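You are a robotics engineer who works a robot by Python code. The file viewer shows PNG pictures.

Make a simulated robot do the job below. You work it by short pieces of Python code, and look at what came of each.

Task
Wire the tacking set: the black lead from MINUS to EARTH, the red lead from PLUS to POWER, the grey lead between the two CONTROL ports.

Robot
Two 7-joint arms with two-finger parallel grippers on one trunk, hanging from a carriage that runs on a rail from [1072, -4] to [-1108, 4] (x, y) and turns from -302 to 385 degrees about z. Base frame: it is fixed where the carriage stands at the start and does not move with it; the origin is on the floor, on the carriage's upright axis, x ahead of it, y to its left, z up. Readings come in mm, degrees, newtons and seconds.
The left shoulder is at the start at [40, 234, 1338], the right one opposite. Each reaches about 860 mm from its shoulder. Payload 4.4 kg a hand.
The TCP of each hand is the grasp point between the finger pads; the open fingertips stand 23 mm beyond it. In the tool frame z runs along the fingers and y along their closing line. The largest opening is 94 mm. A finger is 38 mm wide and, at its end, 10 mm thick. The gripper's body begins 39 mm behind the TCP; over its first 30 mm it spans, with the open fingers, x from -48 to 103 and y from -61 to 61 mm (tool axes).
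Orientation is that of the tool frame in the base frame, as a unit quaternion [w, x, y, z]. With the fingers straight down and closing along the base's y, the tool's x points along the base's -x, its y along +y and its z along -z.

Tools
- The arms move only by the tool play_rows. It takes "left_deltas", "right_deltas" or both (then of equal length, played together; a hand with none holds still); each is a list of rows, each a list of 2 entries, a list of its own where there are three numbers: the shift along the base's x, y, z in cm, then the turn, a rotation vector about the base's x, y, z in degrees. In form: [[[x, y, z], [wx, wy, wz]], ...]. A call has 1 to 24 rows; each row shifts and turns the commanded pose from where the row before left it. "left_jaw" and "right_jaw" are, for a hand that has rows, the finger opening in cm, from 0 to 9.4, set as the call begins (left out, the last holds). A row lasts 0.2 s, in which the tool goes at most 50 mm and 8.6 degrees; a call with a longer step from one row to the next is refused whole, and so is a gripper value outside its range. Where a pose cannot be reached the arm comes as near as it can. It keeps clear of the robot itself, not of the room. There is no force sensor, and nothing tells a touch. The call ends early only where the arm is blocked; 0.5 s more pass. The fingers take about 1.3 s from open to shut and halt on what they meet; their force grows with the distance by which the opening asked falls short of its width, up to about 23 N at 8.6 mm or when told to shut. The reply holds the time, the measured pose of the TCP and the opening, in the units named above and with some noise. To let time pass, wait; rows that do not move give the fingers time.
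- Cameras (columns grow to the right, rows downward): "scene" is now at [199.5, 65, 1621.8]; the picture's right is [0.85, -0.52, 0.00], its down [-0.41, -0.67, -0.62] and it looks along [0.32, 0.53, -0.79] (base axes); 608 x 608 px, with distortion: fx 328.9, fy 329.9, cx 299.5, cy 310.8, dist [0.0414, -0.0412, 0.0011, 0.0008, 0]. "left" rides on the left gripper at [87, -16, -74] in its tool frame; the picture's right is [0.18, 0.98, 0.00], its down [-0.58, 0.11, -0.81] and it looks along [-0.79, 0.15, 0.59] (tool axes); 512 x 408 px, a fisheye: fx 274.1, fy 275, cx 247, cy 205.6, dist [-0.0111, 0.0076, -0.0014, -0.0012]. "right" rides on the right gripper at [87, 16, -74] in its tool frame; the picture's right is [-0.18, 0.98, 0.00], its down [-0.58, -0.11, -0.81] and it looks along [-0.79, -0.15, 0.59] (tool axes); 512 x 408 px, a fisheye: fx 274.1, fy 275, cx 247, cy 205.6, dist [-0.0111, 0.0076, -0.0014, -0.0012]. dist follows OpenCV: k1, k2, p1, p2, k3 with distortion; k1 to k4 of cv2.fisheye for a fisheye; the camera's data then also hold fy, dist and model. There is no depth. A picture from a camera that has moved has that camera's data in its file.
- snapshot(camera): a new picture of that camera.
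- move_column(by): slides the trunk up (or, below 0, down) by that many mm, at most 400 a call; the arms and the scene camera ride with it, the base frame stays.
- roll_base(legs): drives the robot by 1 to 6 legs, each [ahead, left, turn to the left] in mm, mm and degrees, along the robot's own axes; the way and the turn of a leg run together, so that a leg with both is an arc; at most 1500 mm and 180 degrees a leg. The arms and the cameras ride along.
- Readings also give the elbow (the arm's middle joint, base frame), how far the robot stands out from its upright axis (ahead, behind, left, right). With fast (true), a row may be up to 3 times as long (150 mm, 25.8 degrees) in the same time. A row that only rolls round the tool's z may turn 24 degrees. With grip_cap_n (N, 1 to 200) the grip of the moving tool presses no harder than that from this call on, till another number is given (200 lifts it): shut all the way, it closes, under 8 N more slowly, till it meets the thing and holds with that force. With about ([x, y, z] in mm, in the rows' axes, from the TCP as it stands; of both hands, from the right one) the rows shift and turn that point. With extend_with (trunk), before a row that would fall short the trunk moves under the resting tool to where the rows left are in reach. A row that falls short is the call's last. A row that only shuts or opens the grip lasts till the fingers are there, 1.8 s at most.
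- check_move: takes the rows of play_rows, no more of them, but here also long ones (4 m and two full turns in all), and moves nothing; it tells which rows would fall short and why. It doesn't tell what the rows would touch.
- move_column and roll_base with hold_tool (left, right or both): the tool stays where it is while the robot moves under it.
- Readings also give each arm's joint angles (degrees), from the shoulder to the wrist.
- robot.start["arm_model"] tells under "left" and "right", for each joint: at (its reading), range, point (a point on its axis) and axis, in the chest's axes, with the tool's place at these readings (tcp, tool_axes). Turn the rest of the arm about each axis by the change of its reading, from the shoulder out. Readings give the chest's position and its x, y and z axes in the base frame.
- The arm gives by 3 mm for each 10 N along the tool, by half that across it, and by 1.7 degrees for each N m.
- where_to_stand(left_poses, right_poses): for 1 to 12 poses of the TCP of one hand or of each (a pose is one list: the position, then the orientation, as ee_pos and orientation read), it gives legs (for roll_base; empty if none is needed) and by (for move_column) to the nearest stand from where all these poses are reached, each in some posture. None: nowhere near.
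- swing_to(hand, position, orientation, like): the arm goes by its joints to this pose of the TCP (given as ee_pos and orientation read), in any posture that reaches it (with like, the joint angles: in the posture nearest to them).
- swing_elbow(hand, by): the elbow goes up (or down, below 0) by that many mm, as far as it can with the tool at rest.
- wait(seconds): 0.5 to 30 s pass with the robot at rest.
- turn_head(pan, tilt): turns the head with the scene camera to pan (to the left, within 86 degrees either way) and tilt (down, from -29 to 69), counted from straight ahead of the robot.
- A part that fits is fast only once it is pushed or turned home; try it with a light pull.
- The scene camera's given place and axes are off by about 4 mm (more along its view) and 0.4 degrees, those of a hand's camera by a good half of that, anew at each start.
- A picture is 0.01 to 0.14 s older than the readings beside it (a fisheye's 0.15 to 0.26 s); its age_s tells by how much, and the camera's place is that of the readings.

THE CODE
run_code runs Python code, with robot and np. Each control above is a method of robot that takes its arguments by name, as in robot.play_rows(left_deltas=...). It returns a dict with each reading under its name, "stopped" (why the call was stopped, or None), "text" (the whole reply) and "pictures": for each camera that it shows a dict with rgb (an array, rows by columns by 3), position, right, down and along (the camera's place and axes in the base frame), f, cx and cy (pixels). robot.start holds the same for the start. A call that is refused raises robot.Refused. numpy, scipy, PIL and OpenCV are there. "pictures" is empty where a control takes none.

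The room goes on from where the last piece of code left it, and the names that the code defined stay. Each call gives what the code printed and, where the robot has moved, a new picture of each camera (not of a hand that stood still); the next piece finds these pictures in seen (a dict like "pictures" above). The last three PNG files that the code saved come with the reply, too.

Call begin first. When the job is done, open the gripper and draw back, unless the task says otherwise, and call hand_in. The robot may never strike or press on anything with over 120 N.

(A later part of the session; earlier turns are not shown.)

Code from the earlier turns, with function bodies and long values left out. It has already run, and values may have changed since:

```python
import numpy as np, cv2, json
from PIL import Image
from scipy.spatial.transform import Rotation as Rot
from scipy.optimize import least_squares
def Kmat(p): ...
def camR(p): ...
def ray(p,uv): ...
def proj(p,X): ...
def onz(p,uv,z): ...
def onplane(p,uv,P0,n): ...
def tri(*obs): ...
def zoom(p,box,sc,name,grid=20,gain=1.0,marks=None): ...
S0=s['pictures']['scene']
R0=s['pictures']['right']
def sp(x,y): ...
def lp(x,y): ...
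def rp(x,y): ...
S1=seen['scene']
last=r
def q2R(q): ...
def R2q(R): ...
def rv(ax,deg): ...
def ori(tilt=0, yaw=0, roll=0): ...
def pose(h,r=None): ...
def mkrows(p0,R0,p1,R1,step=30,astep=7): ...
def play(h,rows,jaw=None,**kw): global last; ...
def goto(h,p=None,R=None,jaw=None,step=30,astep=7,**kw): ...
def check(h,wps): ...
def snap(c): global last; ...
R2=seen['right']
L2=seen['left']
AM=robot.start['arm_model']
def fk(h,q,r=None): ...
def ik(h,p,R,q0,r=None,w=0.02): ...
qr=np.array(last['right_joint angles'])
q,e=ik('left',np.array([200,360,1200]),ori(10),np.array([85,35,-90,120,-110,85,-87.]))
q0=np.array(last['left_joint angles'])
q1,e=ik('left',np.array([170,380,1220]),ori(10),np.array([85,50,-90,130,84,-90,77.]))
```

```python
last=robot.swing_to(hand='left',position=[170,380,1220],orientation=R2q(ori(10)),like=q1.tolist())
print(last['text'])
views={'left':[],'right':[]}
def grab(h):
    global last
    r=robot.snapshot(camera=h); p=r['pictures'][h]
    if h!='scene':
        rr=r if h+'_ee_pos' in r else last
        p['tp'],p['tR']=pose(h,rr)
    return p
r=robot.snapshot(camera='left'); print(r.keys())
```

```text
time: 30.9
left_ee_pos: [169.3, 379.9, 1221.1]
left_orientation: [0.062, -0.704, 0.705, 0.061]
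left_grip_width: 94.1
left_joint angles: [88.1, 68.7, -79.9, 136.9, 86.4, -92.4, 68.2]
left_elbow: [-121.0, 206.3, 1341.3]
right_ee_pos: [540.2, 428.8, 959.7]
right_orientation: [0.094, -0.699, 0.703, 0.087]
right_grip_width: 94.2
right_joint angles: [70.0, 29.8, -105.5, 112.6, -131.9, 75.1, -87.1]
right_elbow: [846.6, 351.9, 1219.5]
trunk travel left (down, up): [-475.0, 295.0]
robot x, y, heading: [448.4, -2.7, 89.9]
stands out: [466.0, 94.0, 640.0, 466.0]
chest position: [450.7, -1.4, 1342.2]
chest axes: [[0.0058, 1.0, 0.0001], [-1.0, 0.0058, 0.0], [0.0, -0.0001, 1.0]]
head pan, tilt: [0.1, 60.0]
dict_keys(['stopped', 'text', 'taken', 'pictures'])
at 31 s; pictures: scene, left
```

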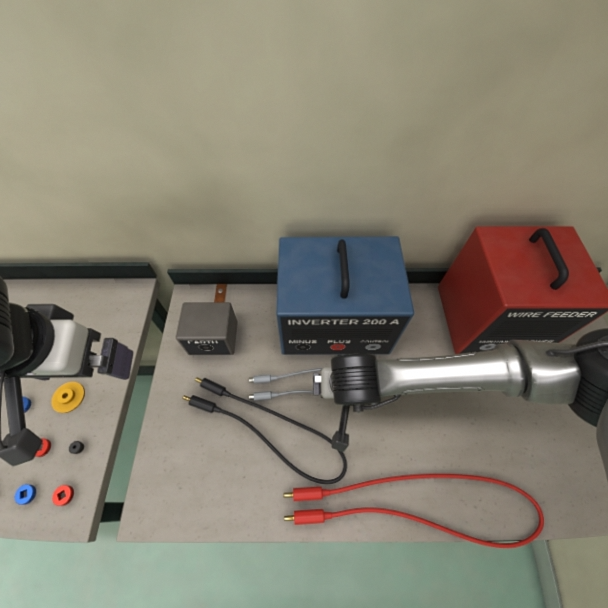

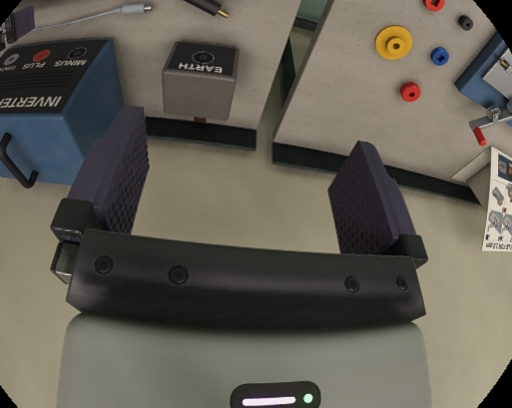

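```python
def still(h,t=0.5):
    global last
    last=robot.wait(seconds=t)
    return grab(h)
for p,R in [([500,470,905],ori(20)),([600,450,910],ori(15,35)),([490,445,925],ori(15,-30)),([540,380,935],ori(10,0,25)),([560,420,940],ori(5,0,-20)),([400,440,930],ori(15,10))]:
    goto('right',p,R)
    views['right'].append(still('right'))
v=views['right']
Image.fromarray(np.vstack([np.hstack([x['rgb'] for x in v[:3]]),np.hstack([x['rgb'] for x in v[3:6]])])).save('a.png')
for x in v: print(x['tR'].T@(x['position']-x['tp']), x['tR'].T@x['along'])
```

```text
right at [499.  470.2 905.5] err [-1.   0.2  0.5] rot err [0.2  0.26 0.38] jaw 94.2 J [65.4, 21.7, -106.6, 98.3, -139.7, 68.8, -87.7]
right at [598.6 449.3 910.1] err [-1.4 -0.7  0.1] rot err [ 0.17 -0.03 -0.32] jaw 94.2 J [74.1, 36.7, -117.1, 106.3, -129.5, 50.1, -127.4]
right at [491.6 446.6 924.6] err [ 1.6  1.6 -0.4] rot err [-0.1  -0.31 -0.14] jaw 94.2 J [63.3, 19.0, -100.5, 98.9, -132.2, 83.4, -61.9]
right at [540.1 379.8 935.6] err [ 0.1 -0.2  0.6] rot err [0.36 0.06 0.23] jaw 94.2 J [61.6, 41.2, -104.0, 118.0, -136.3, 47.9, -88.2]
right at [560.5 421.  939.7] err [ 0.5  1.  -0.3] rot err [ 0.13  0.13 -0.19] jaw 94.2 J [74.1, 22.1, -112.6, 104.6, -118.1, 87.1, -89.6]
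right at [399.2 439.3 930.3] err [-0.8 -0.7  0.3] rot err [-0.05 -0.28  0.19] jaw 94.2 J [69.6, 8.5, -108.0, 94.8, -128.7, 71.0, -92.3]
[ 89.53  16.06 -73.74] [-0.79 -0.15  0.59]
[ 88.68  15.36 -74.78] [-0.79 -0.15  0.59]
[ 87.54  16.03 -73.66] [-0.79 -0.15  0.59]
[ 87.7   15.41 -74.24] [-0.79 -0.15  0.59]
[ 88.58  15.24 -73.84] [-0.79 -0.15  0.59]
[ 88.77  15.1  -73.43] [-0.79 -0.15  0.59]
at 44 s; pictures: scene, right, a.png
```

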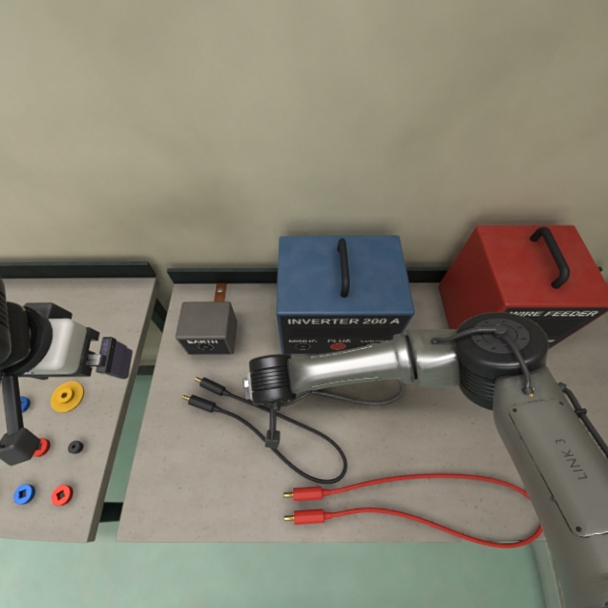

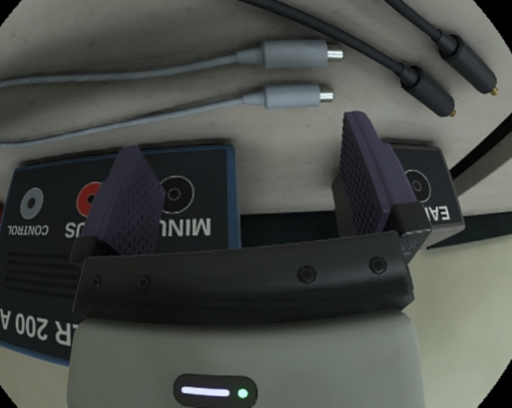

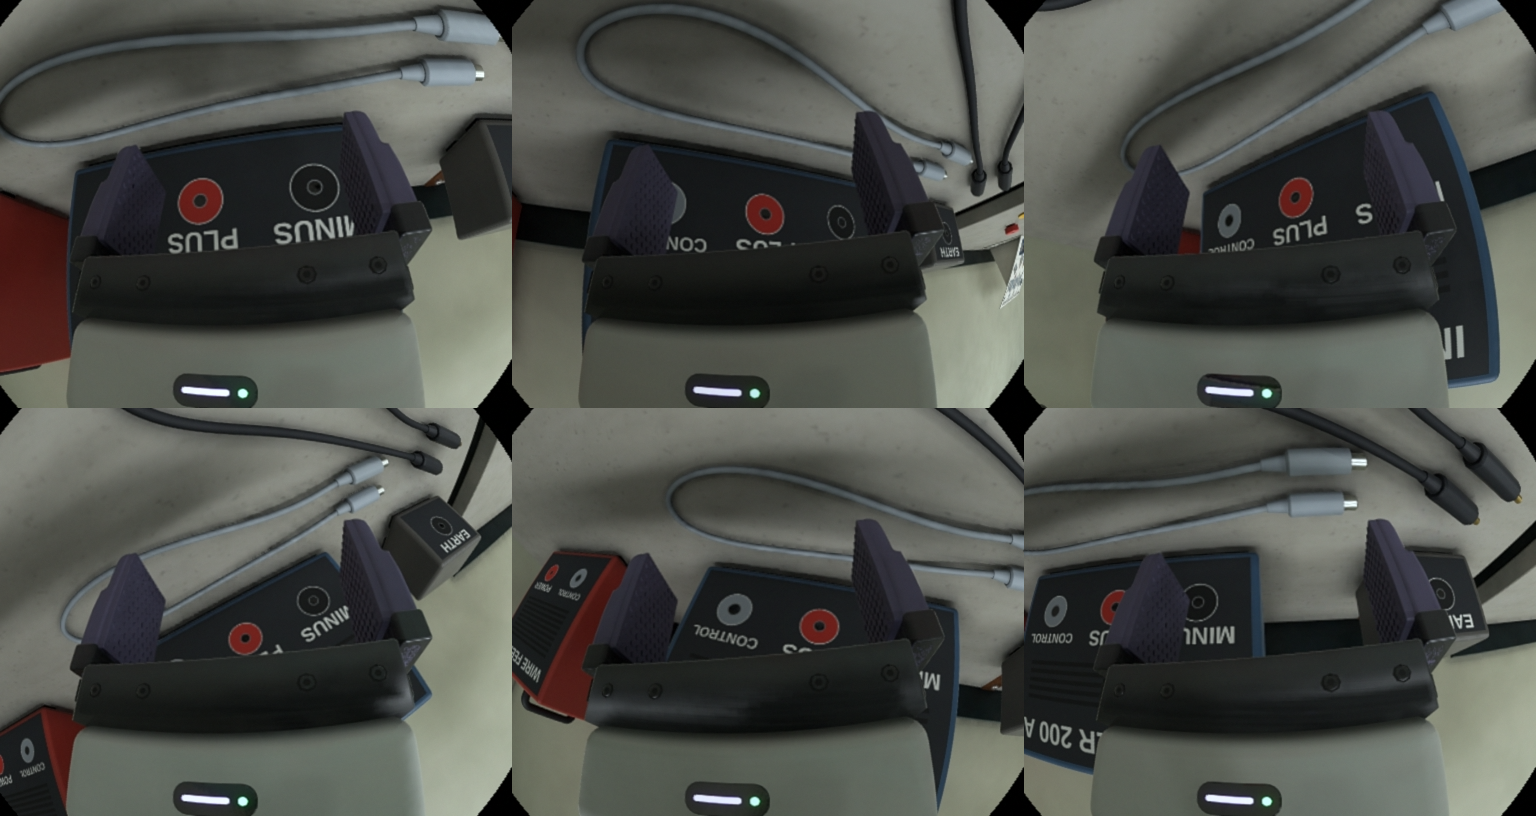

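```python
for i in range(6):
    r=robot.wait(seconds=0.5); p=robot.snapshot(camera='right')['pictures']['right']
    print(r['right_ee_pos'],r['right_orientation'],r['chest position'],p['position'],np.round(p['along'],4).tolist(),r['right_joint angles'], list(r['pictures'].keys()))
r=play('right',[[[0,0,0],[0,0,0]]]); print(r['right_ee_pos'],r['pictures']['right']['position'],r['pictures'].keys())
```

```text
[399.5, 439.6, 930.6] [-0.085, 0.76, -0.636, -0.099] [450.3, 0.5, 1339.1] [402.9 333.9 978.5] [-0.013, 0.9305, -0.366] [69.6, 8.6, -108.0, 94.9, -128.7, 71.0, -92.2] []
[399.5, 439.6, 930.6] [-0.085, 0.76, -0.636, -0.099] [450.3, 0.5, 1339.1] [402.9 333.9 978.5] [-0.013, 0.9305, -0.366] [69.6, 8.6, -108.0, 94.9, -128.7, 71.0, -92.2] []
[399.5, 439.6, 930.6] [-0.085, 0.76, -0.636, -0.099] [450.3, 0.5, 1339.1] [402.8 333.8 978.5] [-0.0131, 0.9305, -0.3661] [69.6, 8.6, -108.0, 94.9, -128.7, 71.0, -92.2] []
[399.4, 439.6, 930.6] [-0.085, 0.76, -0.636, -0.099] [450.3, 0.5, 1339.1] [402.8 333.8 978.5] [-0.0131, 0.9305, -0.3661] [69.6, 8.6, -108.0, 94.9, -128.7, 71.0, -92.2] []
[399.4, 439.6, 930.6] [-0.085, 0.76, -0.636, -0.099] [450.3, 0.5, 1339.1] [402.8 333.8 978.5] [-0.0131, 0.9305, -0.3661] [69.6, 8.6, -108.0, 94.9, -128.7, 71.0, -92.2] []
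[399.5, 439.6, 930.6] [-0.085, 0.76, -0.636, -0.099] [450.3, 0.5, 1339.1] [402.8 333.9 978.5] [-0.0131, 0.9305, -0.366] [69.6, 8.6, -108.0, 94.9, -128.7, 71.0, -92.2] []
Traceback (most recent call last):
  File "code13", line 5, in <module>
    r=play('right',[[[0,0,0],[0,0,0]]]); print(r['right_ee_pos'],r['pictures']['right']['position'],r['pictures'].keys())
                                                                 ~~~~~~~~~~~~~^^^^^^^^^
KeyError: 'right'
at 47 s; pictures: scene
```

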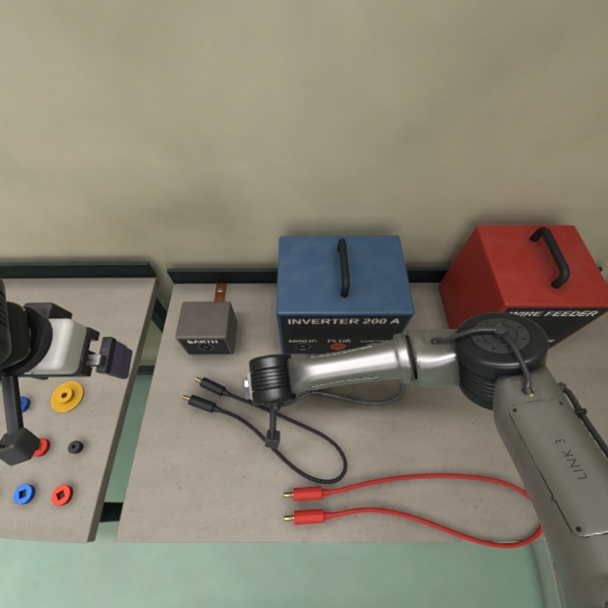

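```python
from scipy.ndimage import map_coordinates, gaussian_filter
def rect(p,C,ex,ey,half=(25,25),res=0.25):
    u=np.arange(-half[0],half[0]+1e-6,res); v=np.arange(-half[1],half[1]+1e-6,res)
    U,V=np.meshgrid(u,v); X=np.array(C,float)+U[...,None]*np.array(ex,float)+V[...,None]*np.array(ey,float)
    uv=proj(p,X.reshape(-1,3)).reshape(U.shape+(2,)).astype(np.float32)
    return cv2.remap(p['rgb'],uv[...,0],uv[...,1],cv2.INTER_CUBIC)
def gam(im,g): return (255*(im/255.)**(1/g)).astype(np.uint8)
ports=dict(minus=np.array([456,548,877.]),plus=np.array([543,548,877.]),ctl=np.array([630,548,877.]),earth=np.array([232,552,877.]))
vs=[R2]+views['right']
Image.fromarray(gam(np.vstack([np.hstack([rect(p,C,[1,0,0],[0,0,-1]) for p in vs]) for C in ports.values()]),1.4)).save('a.png')
```

```text
at 47 s; pictures: a.png
```

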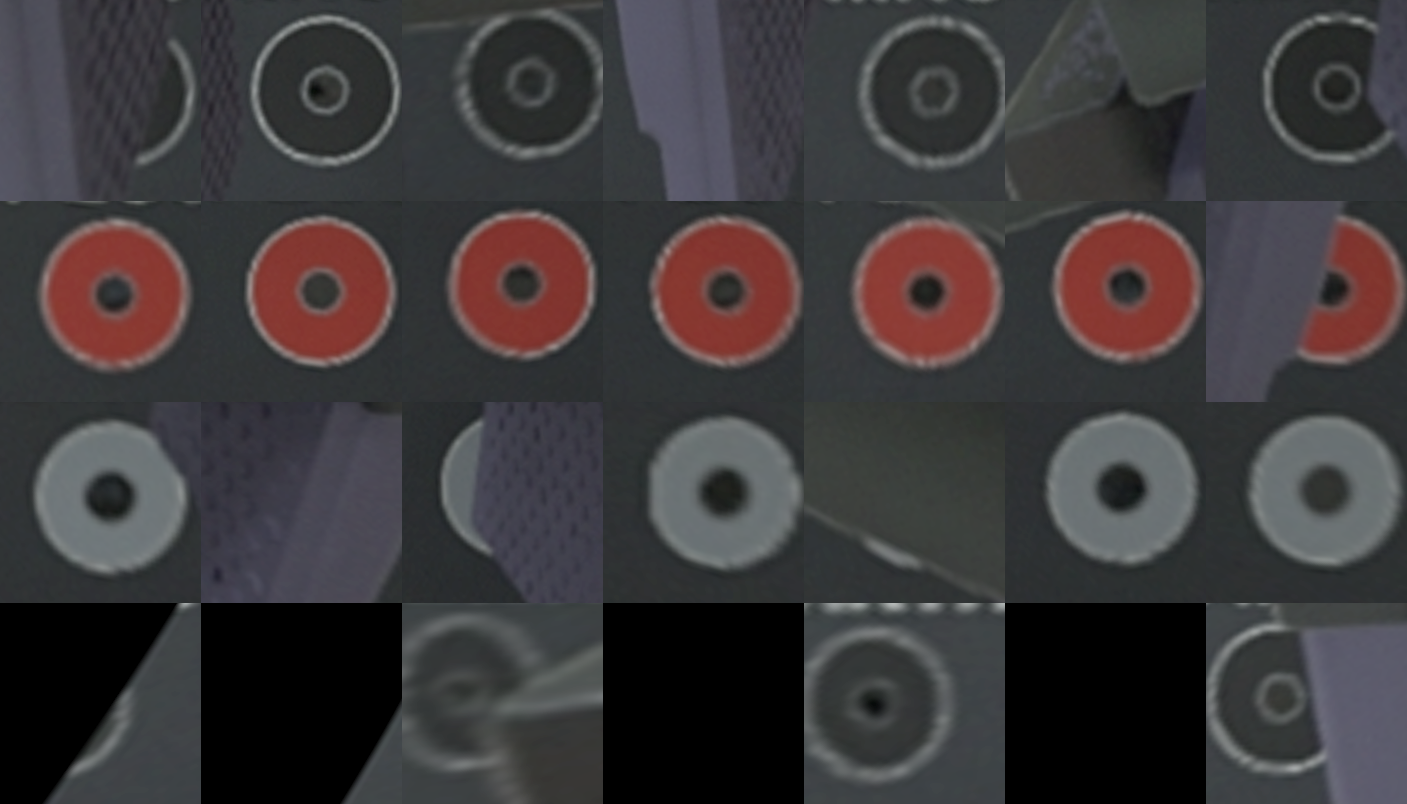

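```python
goto('right',[300,440,925],ori(15,20)) 
views['right'].append(still('right'))
goto('right',[560,400,1050],ori(10))
goto('right',[760,380,1100],ori(10))
goto('left',[230,420,1000],ori(15))
for p,R in [([230,470,910],ori(20)),([180,450,920],ori(15,-30)),([290,450,925],ori(15,30)),([420,460,915],ori(15,-30)),([500,470,905],ori(20)),([540,400,940],ori(10,0,-25)),([580,440,940],ori(5,15,15))]:
    goto('left',p,R)
    views['left'].append(still('left'))
v=views['left']+[views['right'][-1]]
Image.fromarray(np.vstack([np.hstack([x['rgb'] for x in v[:4]]),np.hstack([x['rgb'] for x in v[4:8]])])).save('a.png')
```

```text
right at [300.3 439.2 925. ] err [ 0.3 -0.8  0. ] rot err [-0.14 -0.02 -0.04] jaw 94.2 J [68.3, -5.6, -107.8, 79.3, -124.6, 67.6, -103.4]
right at [ 560.2  399.8 1049.2] err [ 0.2 -0.2 -0.8] rot err [ 0.06  0.17 -0.07] jaw 94.2 J [80.1, 35.7, -103.0, 125.3, -117.9, 80.0, -86.4]
right at [ 759.9  380.1 1101. ] err [-0.1  0.1  1. ] rot err [-0.02 -0.26  0.22] jaw 94.2 J [91.1, 71.5, -106.0, 134.4, -109.6, 75.1, -114.6]
left at [230.4 420.1 997.5] err [ 0.4  0.1 -2.5] rot err [-0.14  0.05  0.25] jaw 94.1 J [66.7, 53.9, -94.7, 124.9, 50.0, -75.6, 77.9]
left at [230.6 468.7 911.1] err [ 0.6 -1.3  1.1] rot err [ 0.28  0.14 -0.31] jaw 94.1 J [58.3, 47.5, -96.1, 108.0, 38.0, -63.7, 75.7]
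left at [180.3 450.2 920.2] err [0.3 0.2 0.2] rot err [ 0.02  0.15 -0.08] jaw 94.1 J [65.5, 56.2, -103.5, 108.9, 53.9, -51.2, 36.1]
left at [289.  451.3 925.3] err [-1.   1.3  0.3] rot err [-0.22 -0.54 -0.05] jaw 94.1 J [57.8, 37.9, -92.6, 108.1, 43.8, -81.3, 107.4]
left at [419.1 458.  912.1] err [-0.9 -2.  -2.9] rot err [-0.05  0.25  0.03] jaw 94.1 J [64.9, 23.4, -102.7, 99.5, 49.1, -64.6, 58.2]
left at [500.2 471.2 906.2] err [0.2 1.2 1.2] rot err [0.44 0.08 0.01] jaw 94.1 J [58.9, 9.1, -97.1, 88.3, 38.2, -77.3, 89.2]
left at [540.2 400.3 938.6] err [ 0.2  0.3 -1.4] rot err [-0.21 -0.09  0.06] jaw 94.1 J [52.5, 15.3, -89.6, 102.0, 42.9, -63.2, 92.3]
left at [580.2 440.6 942.4] err [0.2 0.6 2.4] rot err [-0.21 -0.09 -0.04] jaw 94.1 J [60.7, -9.9, -92.4, 67.2, 58.7, -97.0, 94.4]
at 70 s; pictures: scene, right, left
```

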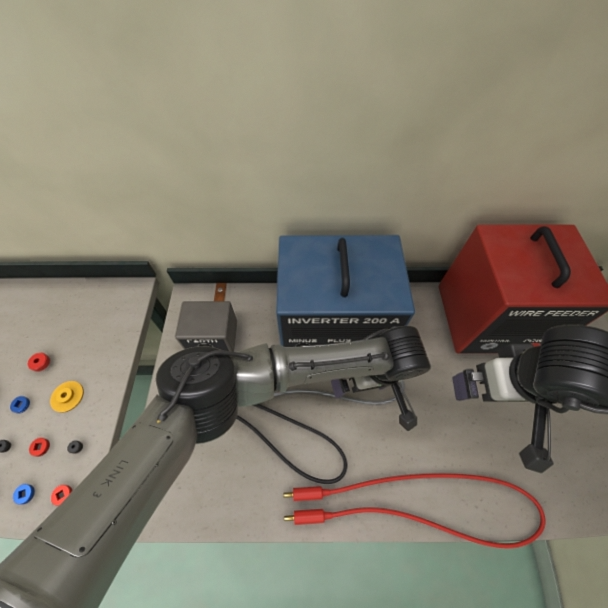

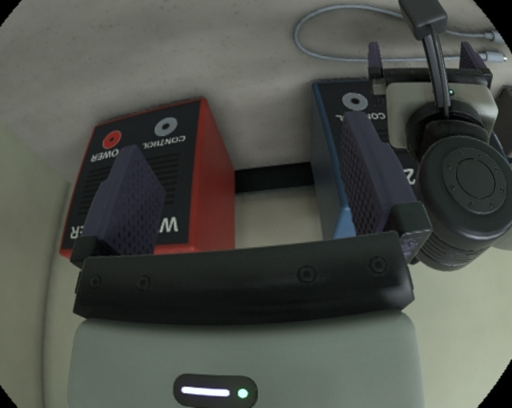

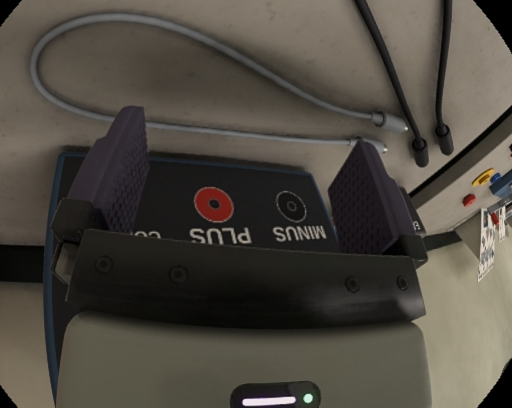

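```python
import itertools
_cnt=itertools.count()
def save(im): Image.fromarray(im).save('p%03d.png'%next(_cnt))
def ringfit(p,C,ex=(1,0,0),Rr=18.2,search=8,kind='ring',minfrac=0.55):
    res=0.25; H=Rr+search+4; ey=(0,0,-1)
    im=rect(p,C,ex,ey,(H,H),res); g=gaussian_filter(im.astype(float).max(2),1.5); c0=H/res
    th=np.linspace(0,2*np.pi,72,endpoint=False); cs,sn=np.cos(th),np.sin(th)
    def val(cx,cy,r): return map_coordinates(g,[cy+r/res*sn,cx+r/res*cs],order=1)
    best=(-1e9,)
    for dx in np.arange(-search,search+.1,.75):
        for dy in np.arange(-search,search+.1,.75):
            sc=np.clip(val(c0+dx/res,c0+dy/res,Rr-.6)-val(c0+dx/res,c0+dy/res,Rr+2),-5,25).mean()
            if sc>best[0]: best=(sc,dx,dy)
    cx,cy=c0+best[1]/res,c0+best[2]/res
    for it in range(2):
        rs=np.arange(Rr-2.5,Rr+3,.1); P=np.array([val(cx,cy,r) for r in rs]); D=-np.gradient(P,axis=0)
        k=D.argmax(0); ok=(D.max(0)>0.3*np.percentile(D.max(0),70))&(k>2)&(k<len(rs)-3)&(D.max(0)>.4)
        if ok.sum()<10: return None
        X=cx+rs[k]/res*cs; Y=cy+rs[k]/res*sn
        f=lambda a:(np.hypot(X[ok]-a[0],Y[ok]-a[1])-a[2])*res
        o=least_squares(f,[cx,cy,Rr/res],loss='cauchy',f_scale=.25); cx,cy,r=o.x
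    inl=np.abs(f(o.x))<.6
    if inl.sum()/72<minfrac: return None
    P3=np.array(C)+(cx-c0)*res*np.array(ex)+(cy-c0)*res*np.array(ey)
    im=gam(im,1.4).copy(); cv2.circle(im,(int(cx*16),int(cy*16)),int(r*16),(0,255,0),1,cv2.LINE_AA,4)
    return dict(uv=proj(p,P3),P=P3,r=r*res,frac=inl.sum()/72,im=im)
ports=dict(minus=np.array([463,548,879.5]),plus=np.array([548,548,879.5]),ctl=np.array([633,548,879.5]),earth=np.array([224,552,879.]))
obs=[];tiles=[]
for h in ('right','left'):
    for i,p in enumerate(views[h]):
        for n,C in ports.items():
            uv=proj(p,C)
            if not(10<uv[0]<500 and 10<uv[1]<240): continue
            o=ringfit(p,C)
            if o: 
                obs.append((h,i,n,o['uv'],o['frac'])); print(h,i,n,o['P'],round(o['r'],2),round(o['frac'],2))
                cv2.putText(o['im'],f'{h[0]}{i} {n}',(2,14),0,.5,(255,255,0)); tiles.append(cv2.resize(o['im'],(160,160)))
def mosaic(t,n=8):
    t=list(t)
    while len(t)%n: t.append(np.zeros_like(t[0]))
    return np.vstack([np.hstack(t[i:i+n]) for i in range(0,len(t),n)])
save(mosaic(tiles))
```

```text
right 0 minus [462.01 548.   879.48] 18.59 1.0
right 0 plus [547.85 548.   879.5 ] 18.48 1.0
right 1 minus [463.45 548.   881.35] 18.69 0.96
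right 1 plus [547.92 548.   881.3 ] 18.3 1.0
right 2 plus [548.72 548.   879.61] 18.64 1.0
right 2 ctl [635.13 548.   879.39] 18.75 0.96
right 3 minus [463.65 548.   879.12] 18.83 1.0
right 3 plus [548.73 548.   879.32] 18.47 1.0
right 3 earth [224.32 552.   876.89] 19.55 0.88
right 4 plus [548.52 548.   880.63] 18.45 1.0
right 4 ctl [634.08 548.   880.53] 18.53 1.0
right 5 minus [463.74 548.   880.09] 18.65 0.74
right 5 plus [549.19 548.   879.98] 18.44 0.58
right 5 ctl [634.68 548.   879.98] 18.6 1.0
right 5 earth [225.36 552.   878.27] 18.79 0.67
right 6 minus [463.67 548.   881.34] 18.69 1.0
right 6 earth [226.85 552.   879.4 ] 18.97 1.0
left 0 earth [223.33 552.   878.4 ] 19.16 1.0
left 1 plus [555.39 548.   878.53] 19.56 0.72
left 1 ctl [644.92 548.   877.58] 19.18 0.71
left 1 earth [226.31 552.   878.51] 19.29 1.0
left 2 earth [221.44 552.   878.22] 19.26 0.99
left 3 minus [459.48 548.   882.67] 18.76 1.0
left 3 plus [546.37 548.   882.27] 18.76 1.0
left 4 minus [458.1  548.   879.97] 18.62 1.0
left 4 plus [544.39 548.   879.79] 18.54 1.0
left 4 ctl [631.53 548.   879.6 ] 18.7 0.75
left 4 earth [216.33 552.   878.96] 19.42 0.93
left 5 plus [544.53 548.   880.36] 18.69 1.0
left 5 ctl [631.39 548.   879.94] 18.78 1.0
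left 6 minus [458.87 548.   880.39] 19.09 0.94
left 6 plus [544.89 548.   880.5 ] 18.69 1.0
at 70 s; pictures: p000.png
```

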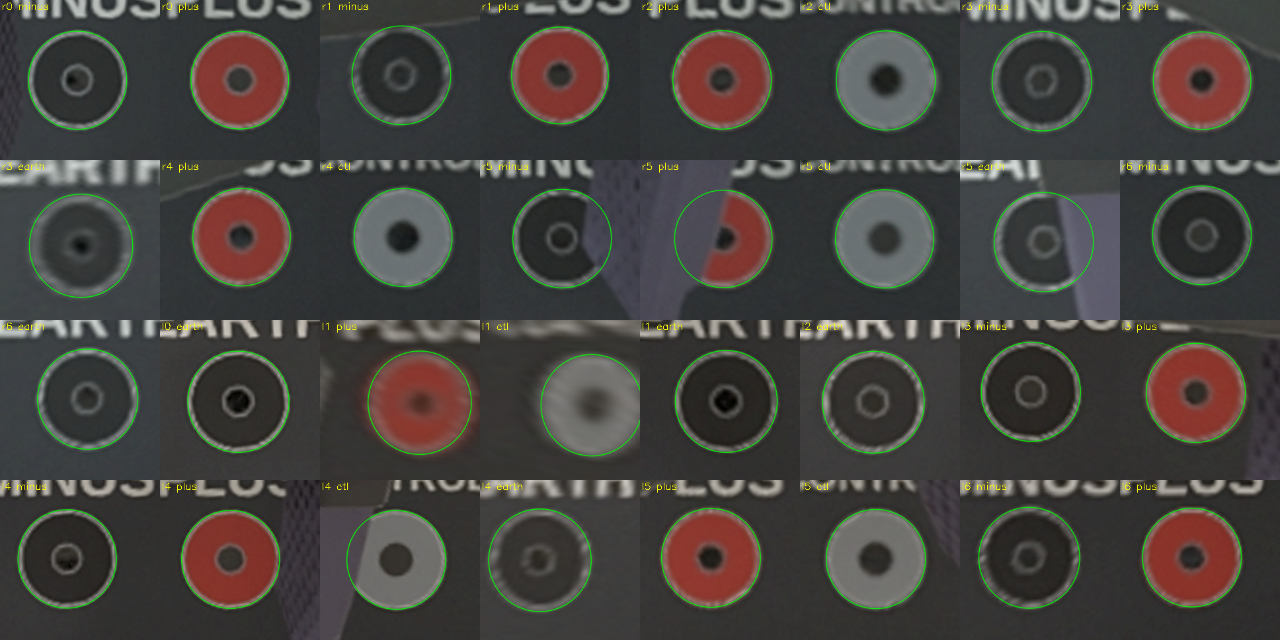

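```python
CAM={'right':np.array([87,16,-74.]),'left':np.array([87,-16,-74.])}
CR={h:np.mean([p['tR'].T@camR(p) for p in views[h]],0) for h in views}
for h in CR:
    u,_,vt=np.linalg.svd(CR[h]); CR[h]=u@vt
    print(h,np.mean([p['tR'].T@(p['position']-p['tp']) for p in views[h]],0),np.std([p['tR'].T@(p['position']-p['tp']) for p in views[h]],0))
    print(np.array([Rot.from_matrix(CR[h].T@p['tR'].T@camR(p)).as_rotvec(degrees=True) for p in views[h]]).std(0))
def corr(p,h,c,src='cam',dv=None):
    q=dict(p)
    if src=='cam': P,R=p['position'],camR(p)
    elif src=='tcp': P,R=p['tp']+p['tR']@CAM[h],p['tR']@CR[h]
    else: P,R=(p['position']+p['tp']+p['tR']@CAM[h])/2,camR(p)
    P=P+R@CR[h].T@c[:3]; R=R@Rot.from_rotvec(np.radians(c[3:6])).as_matrix()
    if dv is not None: P=P+dv[:3]; R=Rot.from_rotvec(np.radians(dv[3:6])).as_matrix()@R
    q['position']=P;q['right'],q['down'],q['along']=R.T
    return q
def BA(obs,src,sv=(0.001,0.001),sp=0.3):
    names=sorted(set(o[2] for o in obs)); keys=sorted(set(o[:2] for o in obs))
    x0=np.r_[np.zeros(12),np.concatenate([ports[n] for n in names]),np.zeros(6*len(keys))]; k0=12+3*len(names)
    def f(x,raw=False):
        c={'right':x[:6],'left':x[6:12]}; r=[]
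        cam={k:corr(views[k[0]][k[1]],k[0],c[k[0]],src,x[k0+6*j:k0+6*j+6]*np.repeat(sv,3)) for j,k in enumerate(keys)}
        for h,i,n,uv,fr in obs:
            j=names.index(n); r.append(proj(cam[h,i],x[12+3*j:15+3*j])-uv)
        r=np.array(r)
        if raw: return r
        return np.r_[r.ravel()/sp,x[:12]/np.tile(np.repeat([1.6,.2],3),2),x[k0:]]
    o=least_squares(f,x0); x=o.x
    sd=np.sqrt(np.diag(np.linalg.inv(o.jac.T@o.jac)))
    print(src,'cost',round(o.cost,1),'rms',f(x,True).std(0)); print(' R',x[:6],sd[:6],'\n L',x[6:12],sd[6:12])
    P={n:x[12+3*j:15+3*j] for j,n in enumerate(names)}; print(P,sd[12:15])
    return {'right':x[:6],'left':x[6:12]},P,f(x,True)
obs=[o for o in obs if not(o[0]=='left' and o[1]==1 and o[2]!='earth')]
for src in ('cam','tcp','avg'): BA(obs,src)
for src in ('cam','tcp','avg'): BA(obs,src,(.6,.1))
```

```text
left [ 86.83 -15.82 -74.25] [1.02 0.6  1.15]
[0.06 0.07 0.05]
right [ 88.49  15.57 -73.96] [0.63 0.36 0.41]
[0.05 0.04 0.07]
cam cost 92.1 rms [0.37 0.59]
 R [-0.99  0.64 -0.59  0.36  0.39  0.08] [0.42 0.4  0.52 0.11 0.07 0.04] 
 L [-2.4  -2.71  1.08  0.26  0.45  0.12] [0.44 0.46 0.5  0.11 0.09 0.06]
{'ctl': array([632.24, 549.43, 878.56]), 'earth': array([225.66, 547.53, 880.04]), 'minus': array([460.55, 547.17, 880.47]), 'plus': array([545.66, 547.39, 880.09])} [0.59 0.71 0.54]
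tcp cost 121.6 rms [0.37 0.74]
 R [ 2.01  2.64  2.22 -0.27  0.07  0.18] [0.42 0.4  0.52 0.11 0.07 0.04] 
 L [-0.88 -0.87  2.88 -0.25  0.15 -0.04] [0.44 0.47 0.5  0.11 0.1  0.06]
{'ctl': array([630.59, 547.21, 879.13]), 'earth': array([225.14, 548.12, 879.63]), 'minus': array([459.49, 547.72, 879.56]), 'plus': array([544.88, 547.44, 879.4 ])} [0.58 0.69 0.52]
avg cost 60.6 rms [0.39 0.42]
 R [0.13 1.37 0.5  0.15 0.29 0.11] [0.42 0.4  0.52 0.11 0.07 0.04] 
 L [-1.77 -1.88  2.09 -0.01  0.32  0.03] [0.44 0.46 0.5  0.11 0.09 0.06]
{'ctl': array([631.44, 548.74, 878.67]), 'earth': array([225.42, 547.75, 879.94]), 'minus': array([459.98, 547.45, 880.06]), 'plus': array([545.21, 547.52, 879.74])} [0.59 0.7  0.53]
cam cost 12.8 rms [0.11 0.08]
 R [-0.23  1.93  0.18  0.03  0.11  0.02] [0.77 0.8  0.88 0.15 0.13 0.09] 
 L [-1.61 -1.76  1.76 -0.01  0.21 -0.07] [0.83 0.81 0.9  0.16 0.13 0.11]
{'ctl': array([631.39, 547.59, 880.13]), 'earth': array([225.48, 548.18, 879.95]), 'minus': array([460.66, 547.27, 880.46]), 'plus': array([545.72, 547.  , 880.54])} [1.05 1.17 1.02]
tcp cost 17.6 rms [0.11 0.09]
 R [ 1.06  2.55  0.58 -0.05  0.02  0.15] [0.77 0.8  0.88 0.15 0.13 0.09] 
 L [-2.27 -1.2   1.89 -0.09  0.25  0.03] [0.83 0.81 0.9  0.16 0.13 0.11]
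{'ctl': array([629.99, 546.66, 880.41]), 'earth': array([225.08, 548.41, 880.5 ]), 'minus': array([459.9 , 547.57, 880.53]), 'plus': array([544.95, 547.09, 880.52])} [1.05 1.16 1.01]
avg cost 10.8 rms [0.1  0.07]
 R [0.28 2.12 0.34 0.02 0.08 0.08] [0.77 0.8  0.88 0.15 0.13 0.09] 
 L [-2.02 -1.41  1.88 -0.04  0.21 -0.03] [0.83 0.81 0.9  0.16 0.13 0.11]
{'ctl': array([630.76, 547.32, 880.15]), 'earth': array([225.31, 548.32, 880.23]), 'minus': array([460.3 , 547.51, 880.42]), 'plus': array([545.36, 547.13, 880.47])} [1.05 1.16 1.02]
at 70 s; pictures: none, as the robot has not moved
```

```python
CAL,ports,_=BA(obs,'avg',(.6,.1))
def cal(p,h): return corr(p,h,CAL[h],'avg')
VR=[cal(p,'right') for p in views['right']]; VL=[cal(p,'left') for p in views['left']]
def rectg(p,C,ex,ey,half,res,labels=None,g=1.3,step=10):
    im=gam(rect(p,C,ex,ey,half,res),g).copy()
    ex=np.array(ex,float);ey=np.array(ey,float);C=np.array(C,float)
    lab=labels or (C@ex,C@ey)
    for a in np.arange(np.ceil((lab[0]-half[0])/step)*step,lab[0]+half[0],step):
        X=int(round((a-lab[0]+half[0])/res)); cv2.line(im,(X,0),(X,6),(255,255,0)); 
        if a%(2*step)==0: cv2.putText(im,'%d'%abs(a),(X-12,18),0,.38,(255,255,0))
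    for a in np.arange(np.ceil((lab[1]-half[1])/step)*step,lab[1]+half[1],step):
        Y=int(round((a-lab[1]+half[1])/res)); cv2.line(im,(0,Y),(6,Y),(255,255,0)); cv2.putText(im,'%d'%abs(a),(8,Y+4),0,.38,(255,255,0))
    return im
save(np.vstack([rectg(p,[500,547.5,850],[1,0,0],[0,0,-1],(130,45),.25) for p in (VR[0],VL[4])]))
save(mosaic([rectg(p,[360,465,835],[1,0,0],[0,-1,0],(60,45),.25) for p in (VR[0],VR[5],VR[6],VL[1],VL[3],VL[6])],3))
```

```text
avg cost 10.8 rms [0.1  0.07]
 R [0.28 2.12 0.34 0.02 0.08 0.08] [0.77 0.8  0.88 0.15 0.13 0.09] 
 L [-2.02 -1.41  1.88 -0.04  0.21 -0.03] [0.83 0.81 0.9  0.16 0.13 0.11]
{'ctl': array([630.76, 547.32, 880.15]), 'earth': array([225.31, 548.32, 880.23]), 'minus': array([460.3 , 547.51, 880.42]), 'plus': array([545.36, 547.13, 880.47])} [1.05 1.16 1.02]
at 70 s; pictures: p001.png, p002.png
```

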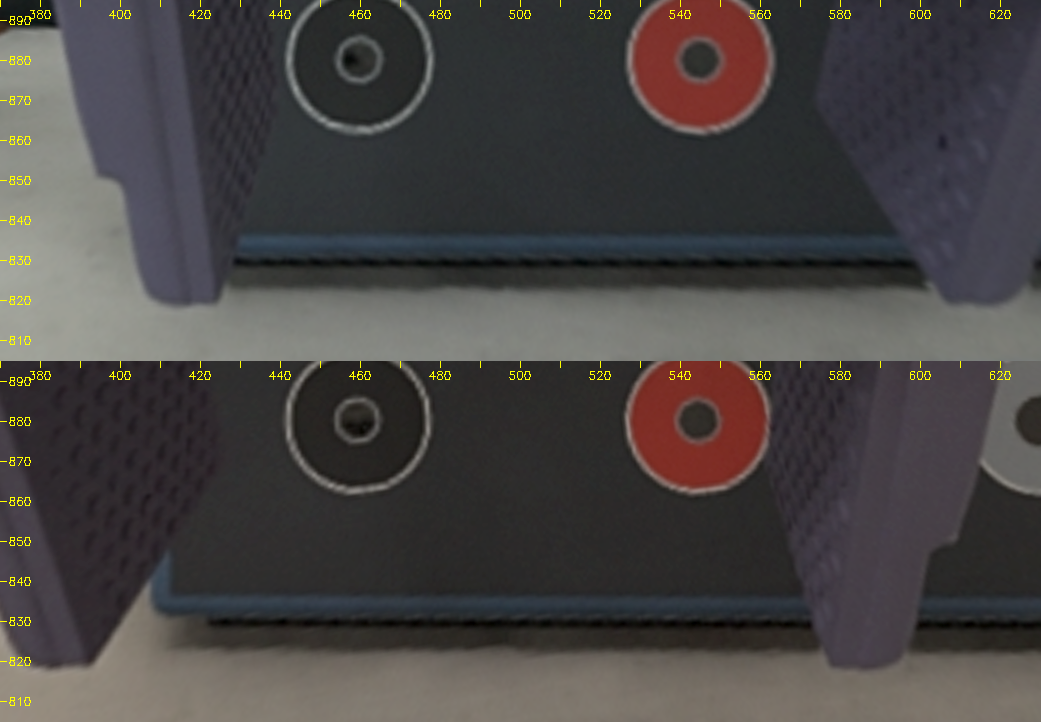

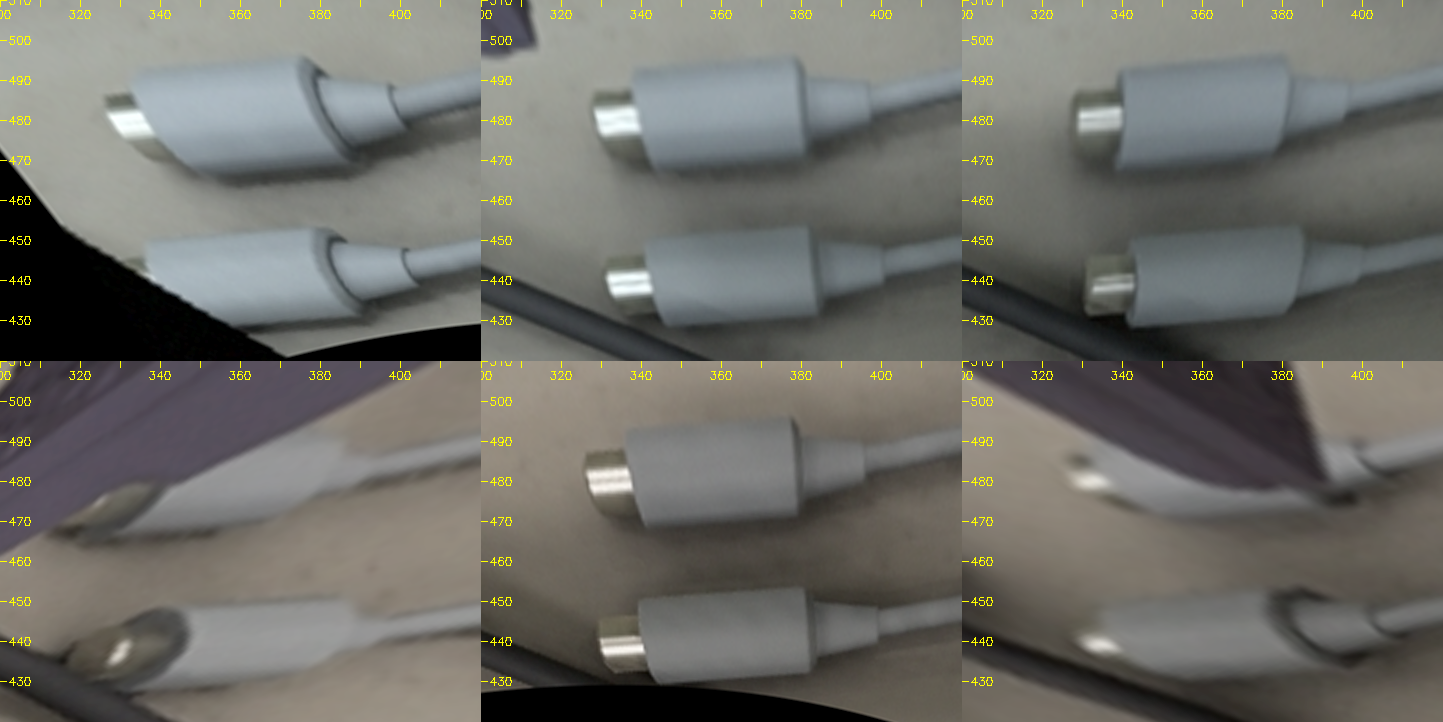

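```python
def perp(d):
    a=np.cross([0,0,1.],d); a/=np.linalg.norm(a); return a,np.cross(d,a)
def segs(m): return [(0,m['Lp'],m['rp'],m['rp']),(-m['Lh'],0,m['rh'],m['rh']),(-m['Lh']-m['Lb'],-m['Lh'],m['rb0'],m['rb1'])]
def samples(C,P,d,m,n=9):
    # returns points, tangents, visible flag, tag
    v=C-P; sv=v@d; vp=v-sv*d; D=np.linalg.norm(vp); e1=vp/D; e2=np.cross(d,e1)
    X=[];T=[];tag=[]
    for k,(s0,s1,r0,r1) in enumerate(segs(m)):
        nn=[5,12,4][k]
        for t in np.linspace(.14,.86,nn):
            s=s0+(s1-s0)*t; r=r0+(r1-r0)*t; a=np.arccos(r/D)
            for sg in(1,-1):
                X.append(P+s*d+r*(np.cos(a)*e1+sg*np.sin(a)*e2));T.append(d);tag.append(k)
    for k,(s,r,sg) in enumerate([(m['Lp'],m['rp'],1),(0,m['rh'],1),(-m['Lh'],m['rh'],-1)]):
        facing=(sv-s)*sg>0
        for a in np.radians(np.linspace(-55,55,[3,7,7][k])):
            if facing: a=a+np.pi
            X.append(P+s*d+r*(np.cos(a)*e1+np.sin(a)*e2));T.append(-np.sin(a)*e1+np.cos(a)*e2);tag.append(3+k)
    return np.array(X),np.array(T),np.array(tag)
def visible(C,X,P,d,m,marg=.3):
    u=C-X; u/=np.linalg.norm(u,axis=1)[:,None]
    Q=X[:,None]+u[:,None]*np.arange(1,80,.7)[None,:,None]-P; s=Q@d; r=np.linalg.norm(Q-s[...,None]*d,axis=2); hid=np.zeros(len(X),bool)
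    for s0,s1,r0,r1 in segs(m): hid|=((s>s0+.2)&(s<s1-.2)&(r<r0+(r1-r0)*(s-s0)/(s1-s0)-marg)).any(1)
    return ~hid
def dirv(az,el): az,el=np.radians([az,el]); return np.array([-np.sin(az)*np.cos(el),np.cos(az)*np.cos(el),np.sin(el)])  # az 0: +y, 90: -x
def fitplug(cams,P,az,el,m,free=(),rng=(5,3,2,1.5),prior=(5,5,5,8,8),occ=None,tags=None,show=True,minG=2.0):
    m=dict(m); x=np.r_[P,az,el,[m[k] for k in free]].astype(float); x0=x.copy()
    def un(x):
        mm=dict(m); mm.update({k:x[5+i] for i,k in enumerate(free)}); return x[:3],dirv(x[3],x[4]),mm
    ims=[np.dstack([gaussian_filter(255*(p['rgb'][...,c]/255.)**.7,.5) for c in range(3)]) for p in cams]
    for R_ in rng:
        data=[]; P,d,mm=un(x)
        for j,(p,im) in enumerate(zip(cams,ims)):
            X,T,tg=samples(p['position'],P,d,mm); ok=visible(p['position'],X,P,d,mm)
            if occ: ok&=occ(p,X)
            if tags is not None: ok&=np.isin(tg,tags[j] if isinstance(tags[0],(list,tuple)) else tags)
            uv=proj(p,X); t=proj(p,X+.1*T)-uv; t/=np.linalg.norm(t,axis=1)[:,None]; nr=np.c_[-t[:,1],t[:,0]]
            H,W=im.shape[:2]; ok&=(uv[:,0]>4)&(uv[:,0]<W-5)&(uv[:,1]>4)&(uv[:,1]<H-5)
            if p['model']=='fisheye': ok&=np.hypot(uv[:,0]-p['cx'],uv[:,1]-p['cy'])<285
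            o=np.arange(-R_-.6,R_+.61,.1); G=0
            for tt in(-1,0,1):
                Q=uv[:,None]+nr[:,None]*o[None,:,None]+tt*t[:,None]*.8
                G=G+np.stack([map_coordinates(im[...,c],[Q[...,1],Q[...,0]],order=1,mode='nearest') for c in range(3)],2)/3
            G=np.linalg.norm(G[:,10:]-G[:,:-10],axis=2)/1.732; oo=o[5:-5]
            k=(G*np.exp(-.5*(oo/(R_*1.2))**2)).argmax(1)
            for _ in range(6):
                kk=np.clip(k,1,len(oo)-2); ii=np.arange(len(k)); k=np.where(G[ii,kk+1]>G[ii,kk],kk+1,np.where(G[ii,kk-1]>G[ii,kk],kk-1,kk))
            g=G[np.arange(len(k)),k]; ok&=(g>minG)&(k>0)&(k<len(oo)-1)
            data.append((ok,uv+nr*oo[k][:,None],nr,np.clip(g/12,.3,1)))
        def f(x):
            P,d,mm=un(x); r=[]
            for p,(ok,e,nr,w) in zip(cams,data):
                z=(((proj(p,samples(p['position'],P,d,mm)[0])-e)*nr).sum(1)*w)[ok]/.4
                sc=max(1,R_/1.5); r.append(np.sign(z)*sc*np.sqrt(np.log1p((z/sc)**2)))
            return np.r_[np.concatenate(r),(x-x0)[:5]/np.array(prior),(x-x0)[5:]/3]
        o=least_squares(f,x,diff_step=None,max_nfev=25); x=o.x
    P,d,mm=un(x); sd=np.sqrt(np.diag(np.linalg.inv(o.jac.T@o.jac)))
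    print('P',P,'az %.1f el %.1f'%(x[3],x[4]),'tip',P+mm['Lp']*d,{k:round(mm[k],1) for k in free},'sd',sd[:5],'n',[int(a[0].sum()) for a in data],'cost/n %.2f'%(2*o.cost/len(o.fun)))
    if show: save(mosaic([overlay(p,P,d,mm,data[j]) for j,p in enumerate(cams)],min(3,len(cams))))
    return P,x[3],x[4],mm
def overlay(p,P,d,m,data=None,size=480,extra=None,pad=14):
    X,T,tg=samples(p['position'],P,d,m); ok=visible(p['position'],X,P,d,m); uv=proj(p,X)
    allp=uv if extra is None else np.vstack([uv,proj(p,np.array(extra).reshape(-1,3))])
    c=(allp.max(0)+allp.min(0))/2; hw=(allp.max(0)-allp.min(0)).max()/2+pad; sc=size/(2*hw)
    M=np.array([[sc,0,size/2-c[0]*sc],[0,sc,size/2-c[1]*sc]])
    im=gam(cv2.warpAffine(p['rgb'],M,(size,size),flags=cv2.INTER_CUBIC),1.4).copy()
    for u in uv[ok]: cv2.circle(im,tuple(np.round(M@[*u,1]).astype(int).tolist()),1,(0,255,0),-1)
    if extra is not None:
        for u in proj(p,np.array(extra).reshape(-1,3)): cv2.circle(im,tuple(np.round(M@[*u,1]).astype(int).tolist()),1,(255,255,0),-1)
    return im
GREY=dict(Lp=12,rp=5.5,Lh=40,rh=8.5,Lb=16,rb0=3.5,rb1=5.5)
allf=('Lp','rp','Lh','rh','rb0','rb1')
gA=fitplug([VR[0],VR[5],VR[6],VL[3]],[341,479,838.5],93,0,GREY,allf)
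gB=fitplug([VR[5],VR[6],VL[3],VL[1]],[344,439,838.5],93,0,GREY,allf)
save(mosaic([rectg(p,[250,430,841],[1,0,0],[0,-1,0],(70,60),.3) for p in (VR[5],VR[6],cal(dict(L2,tp=np.array([213.7,419.8,1018.3]),tR=q2R([-0.085, 0.703, -0.701, -0.084])),'left'),VL[0],VL[1],VL[2])],3))
```

```text
P [340.57 481.15 834.47] az 89.1 el -4.8 tip [328.86 481.34 833.48] {'Lp': np.float64(11.8), 'rp': np.float64(2.0), 'Lh': np.float64(37.7), 'rh': np.float64(8.4), 'rb0': np.float64(2.7), 'rb1': np.float64(5.8)} sd [0.15 0.22 0.22 0.61 0.58] n [44, 49, 58, 48] cost/n 0.63
P [341.98 440.7  832.94] az 93.9 el -1.0 tip [331.18 439.96 832.76] {'Lp': np.float64(10.8), 'rp': np.float64(6.0), 'Lh': np.float64(39.7), 'rh': np.float64(9.2), 'rb0': np.float64(3.8), 'rb1': np.float64(6.2)} sd [0.15 0.17 0.25 0.62 0.91] n [42, 54, 51, 33] cost/n 0.53
at 70 s; pictures: p003.png, p004.png, p005.png
```

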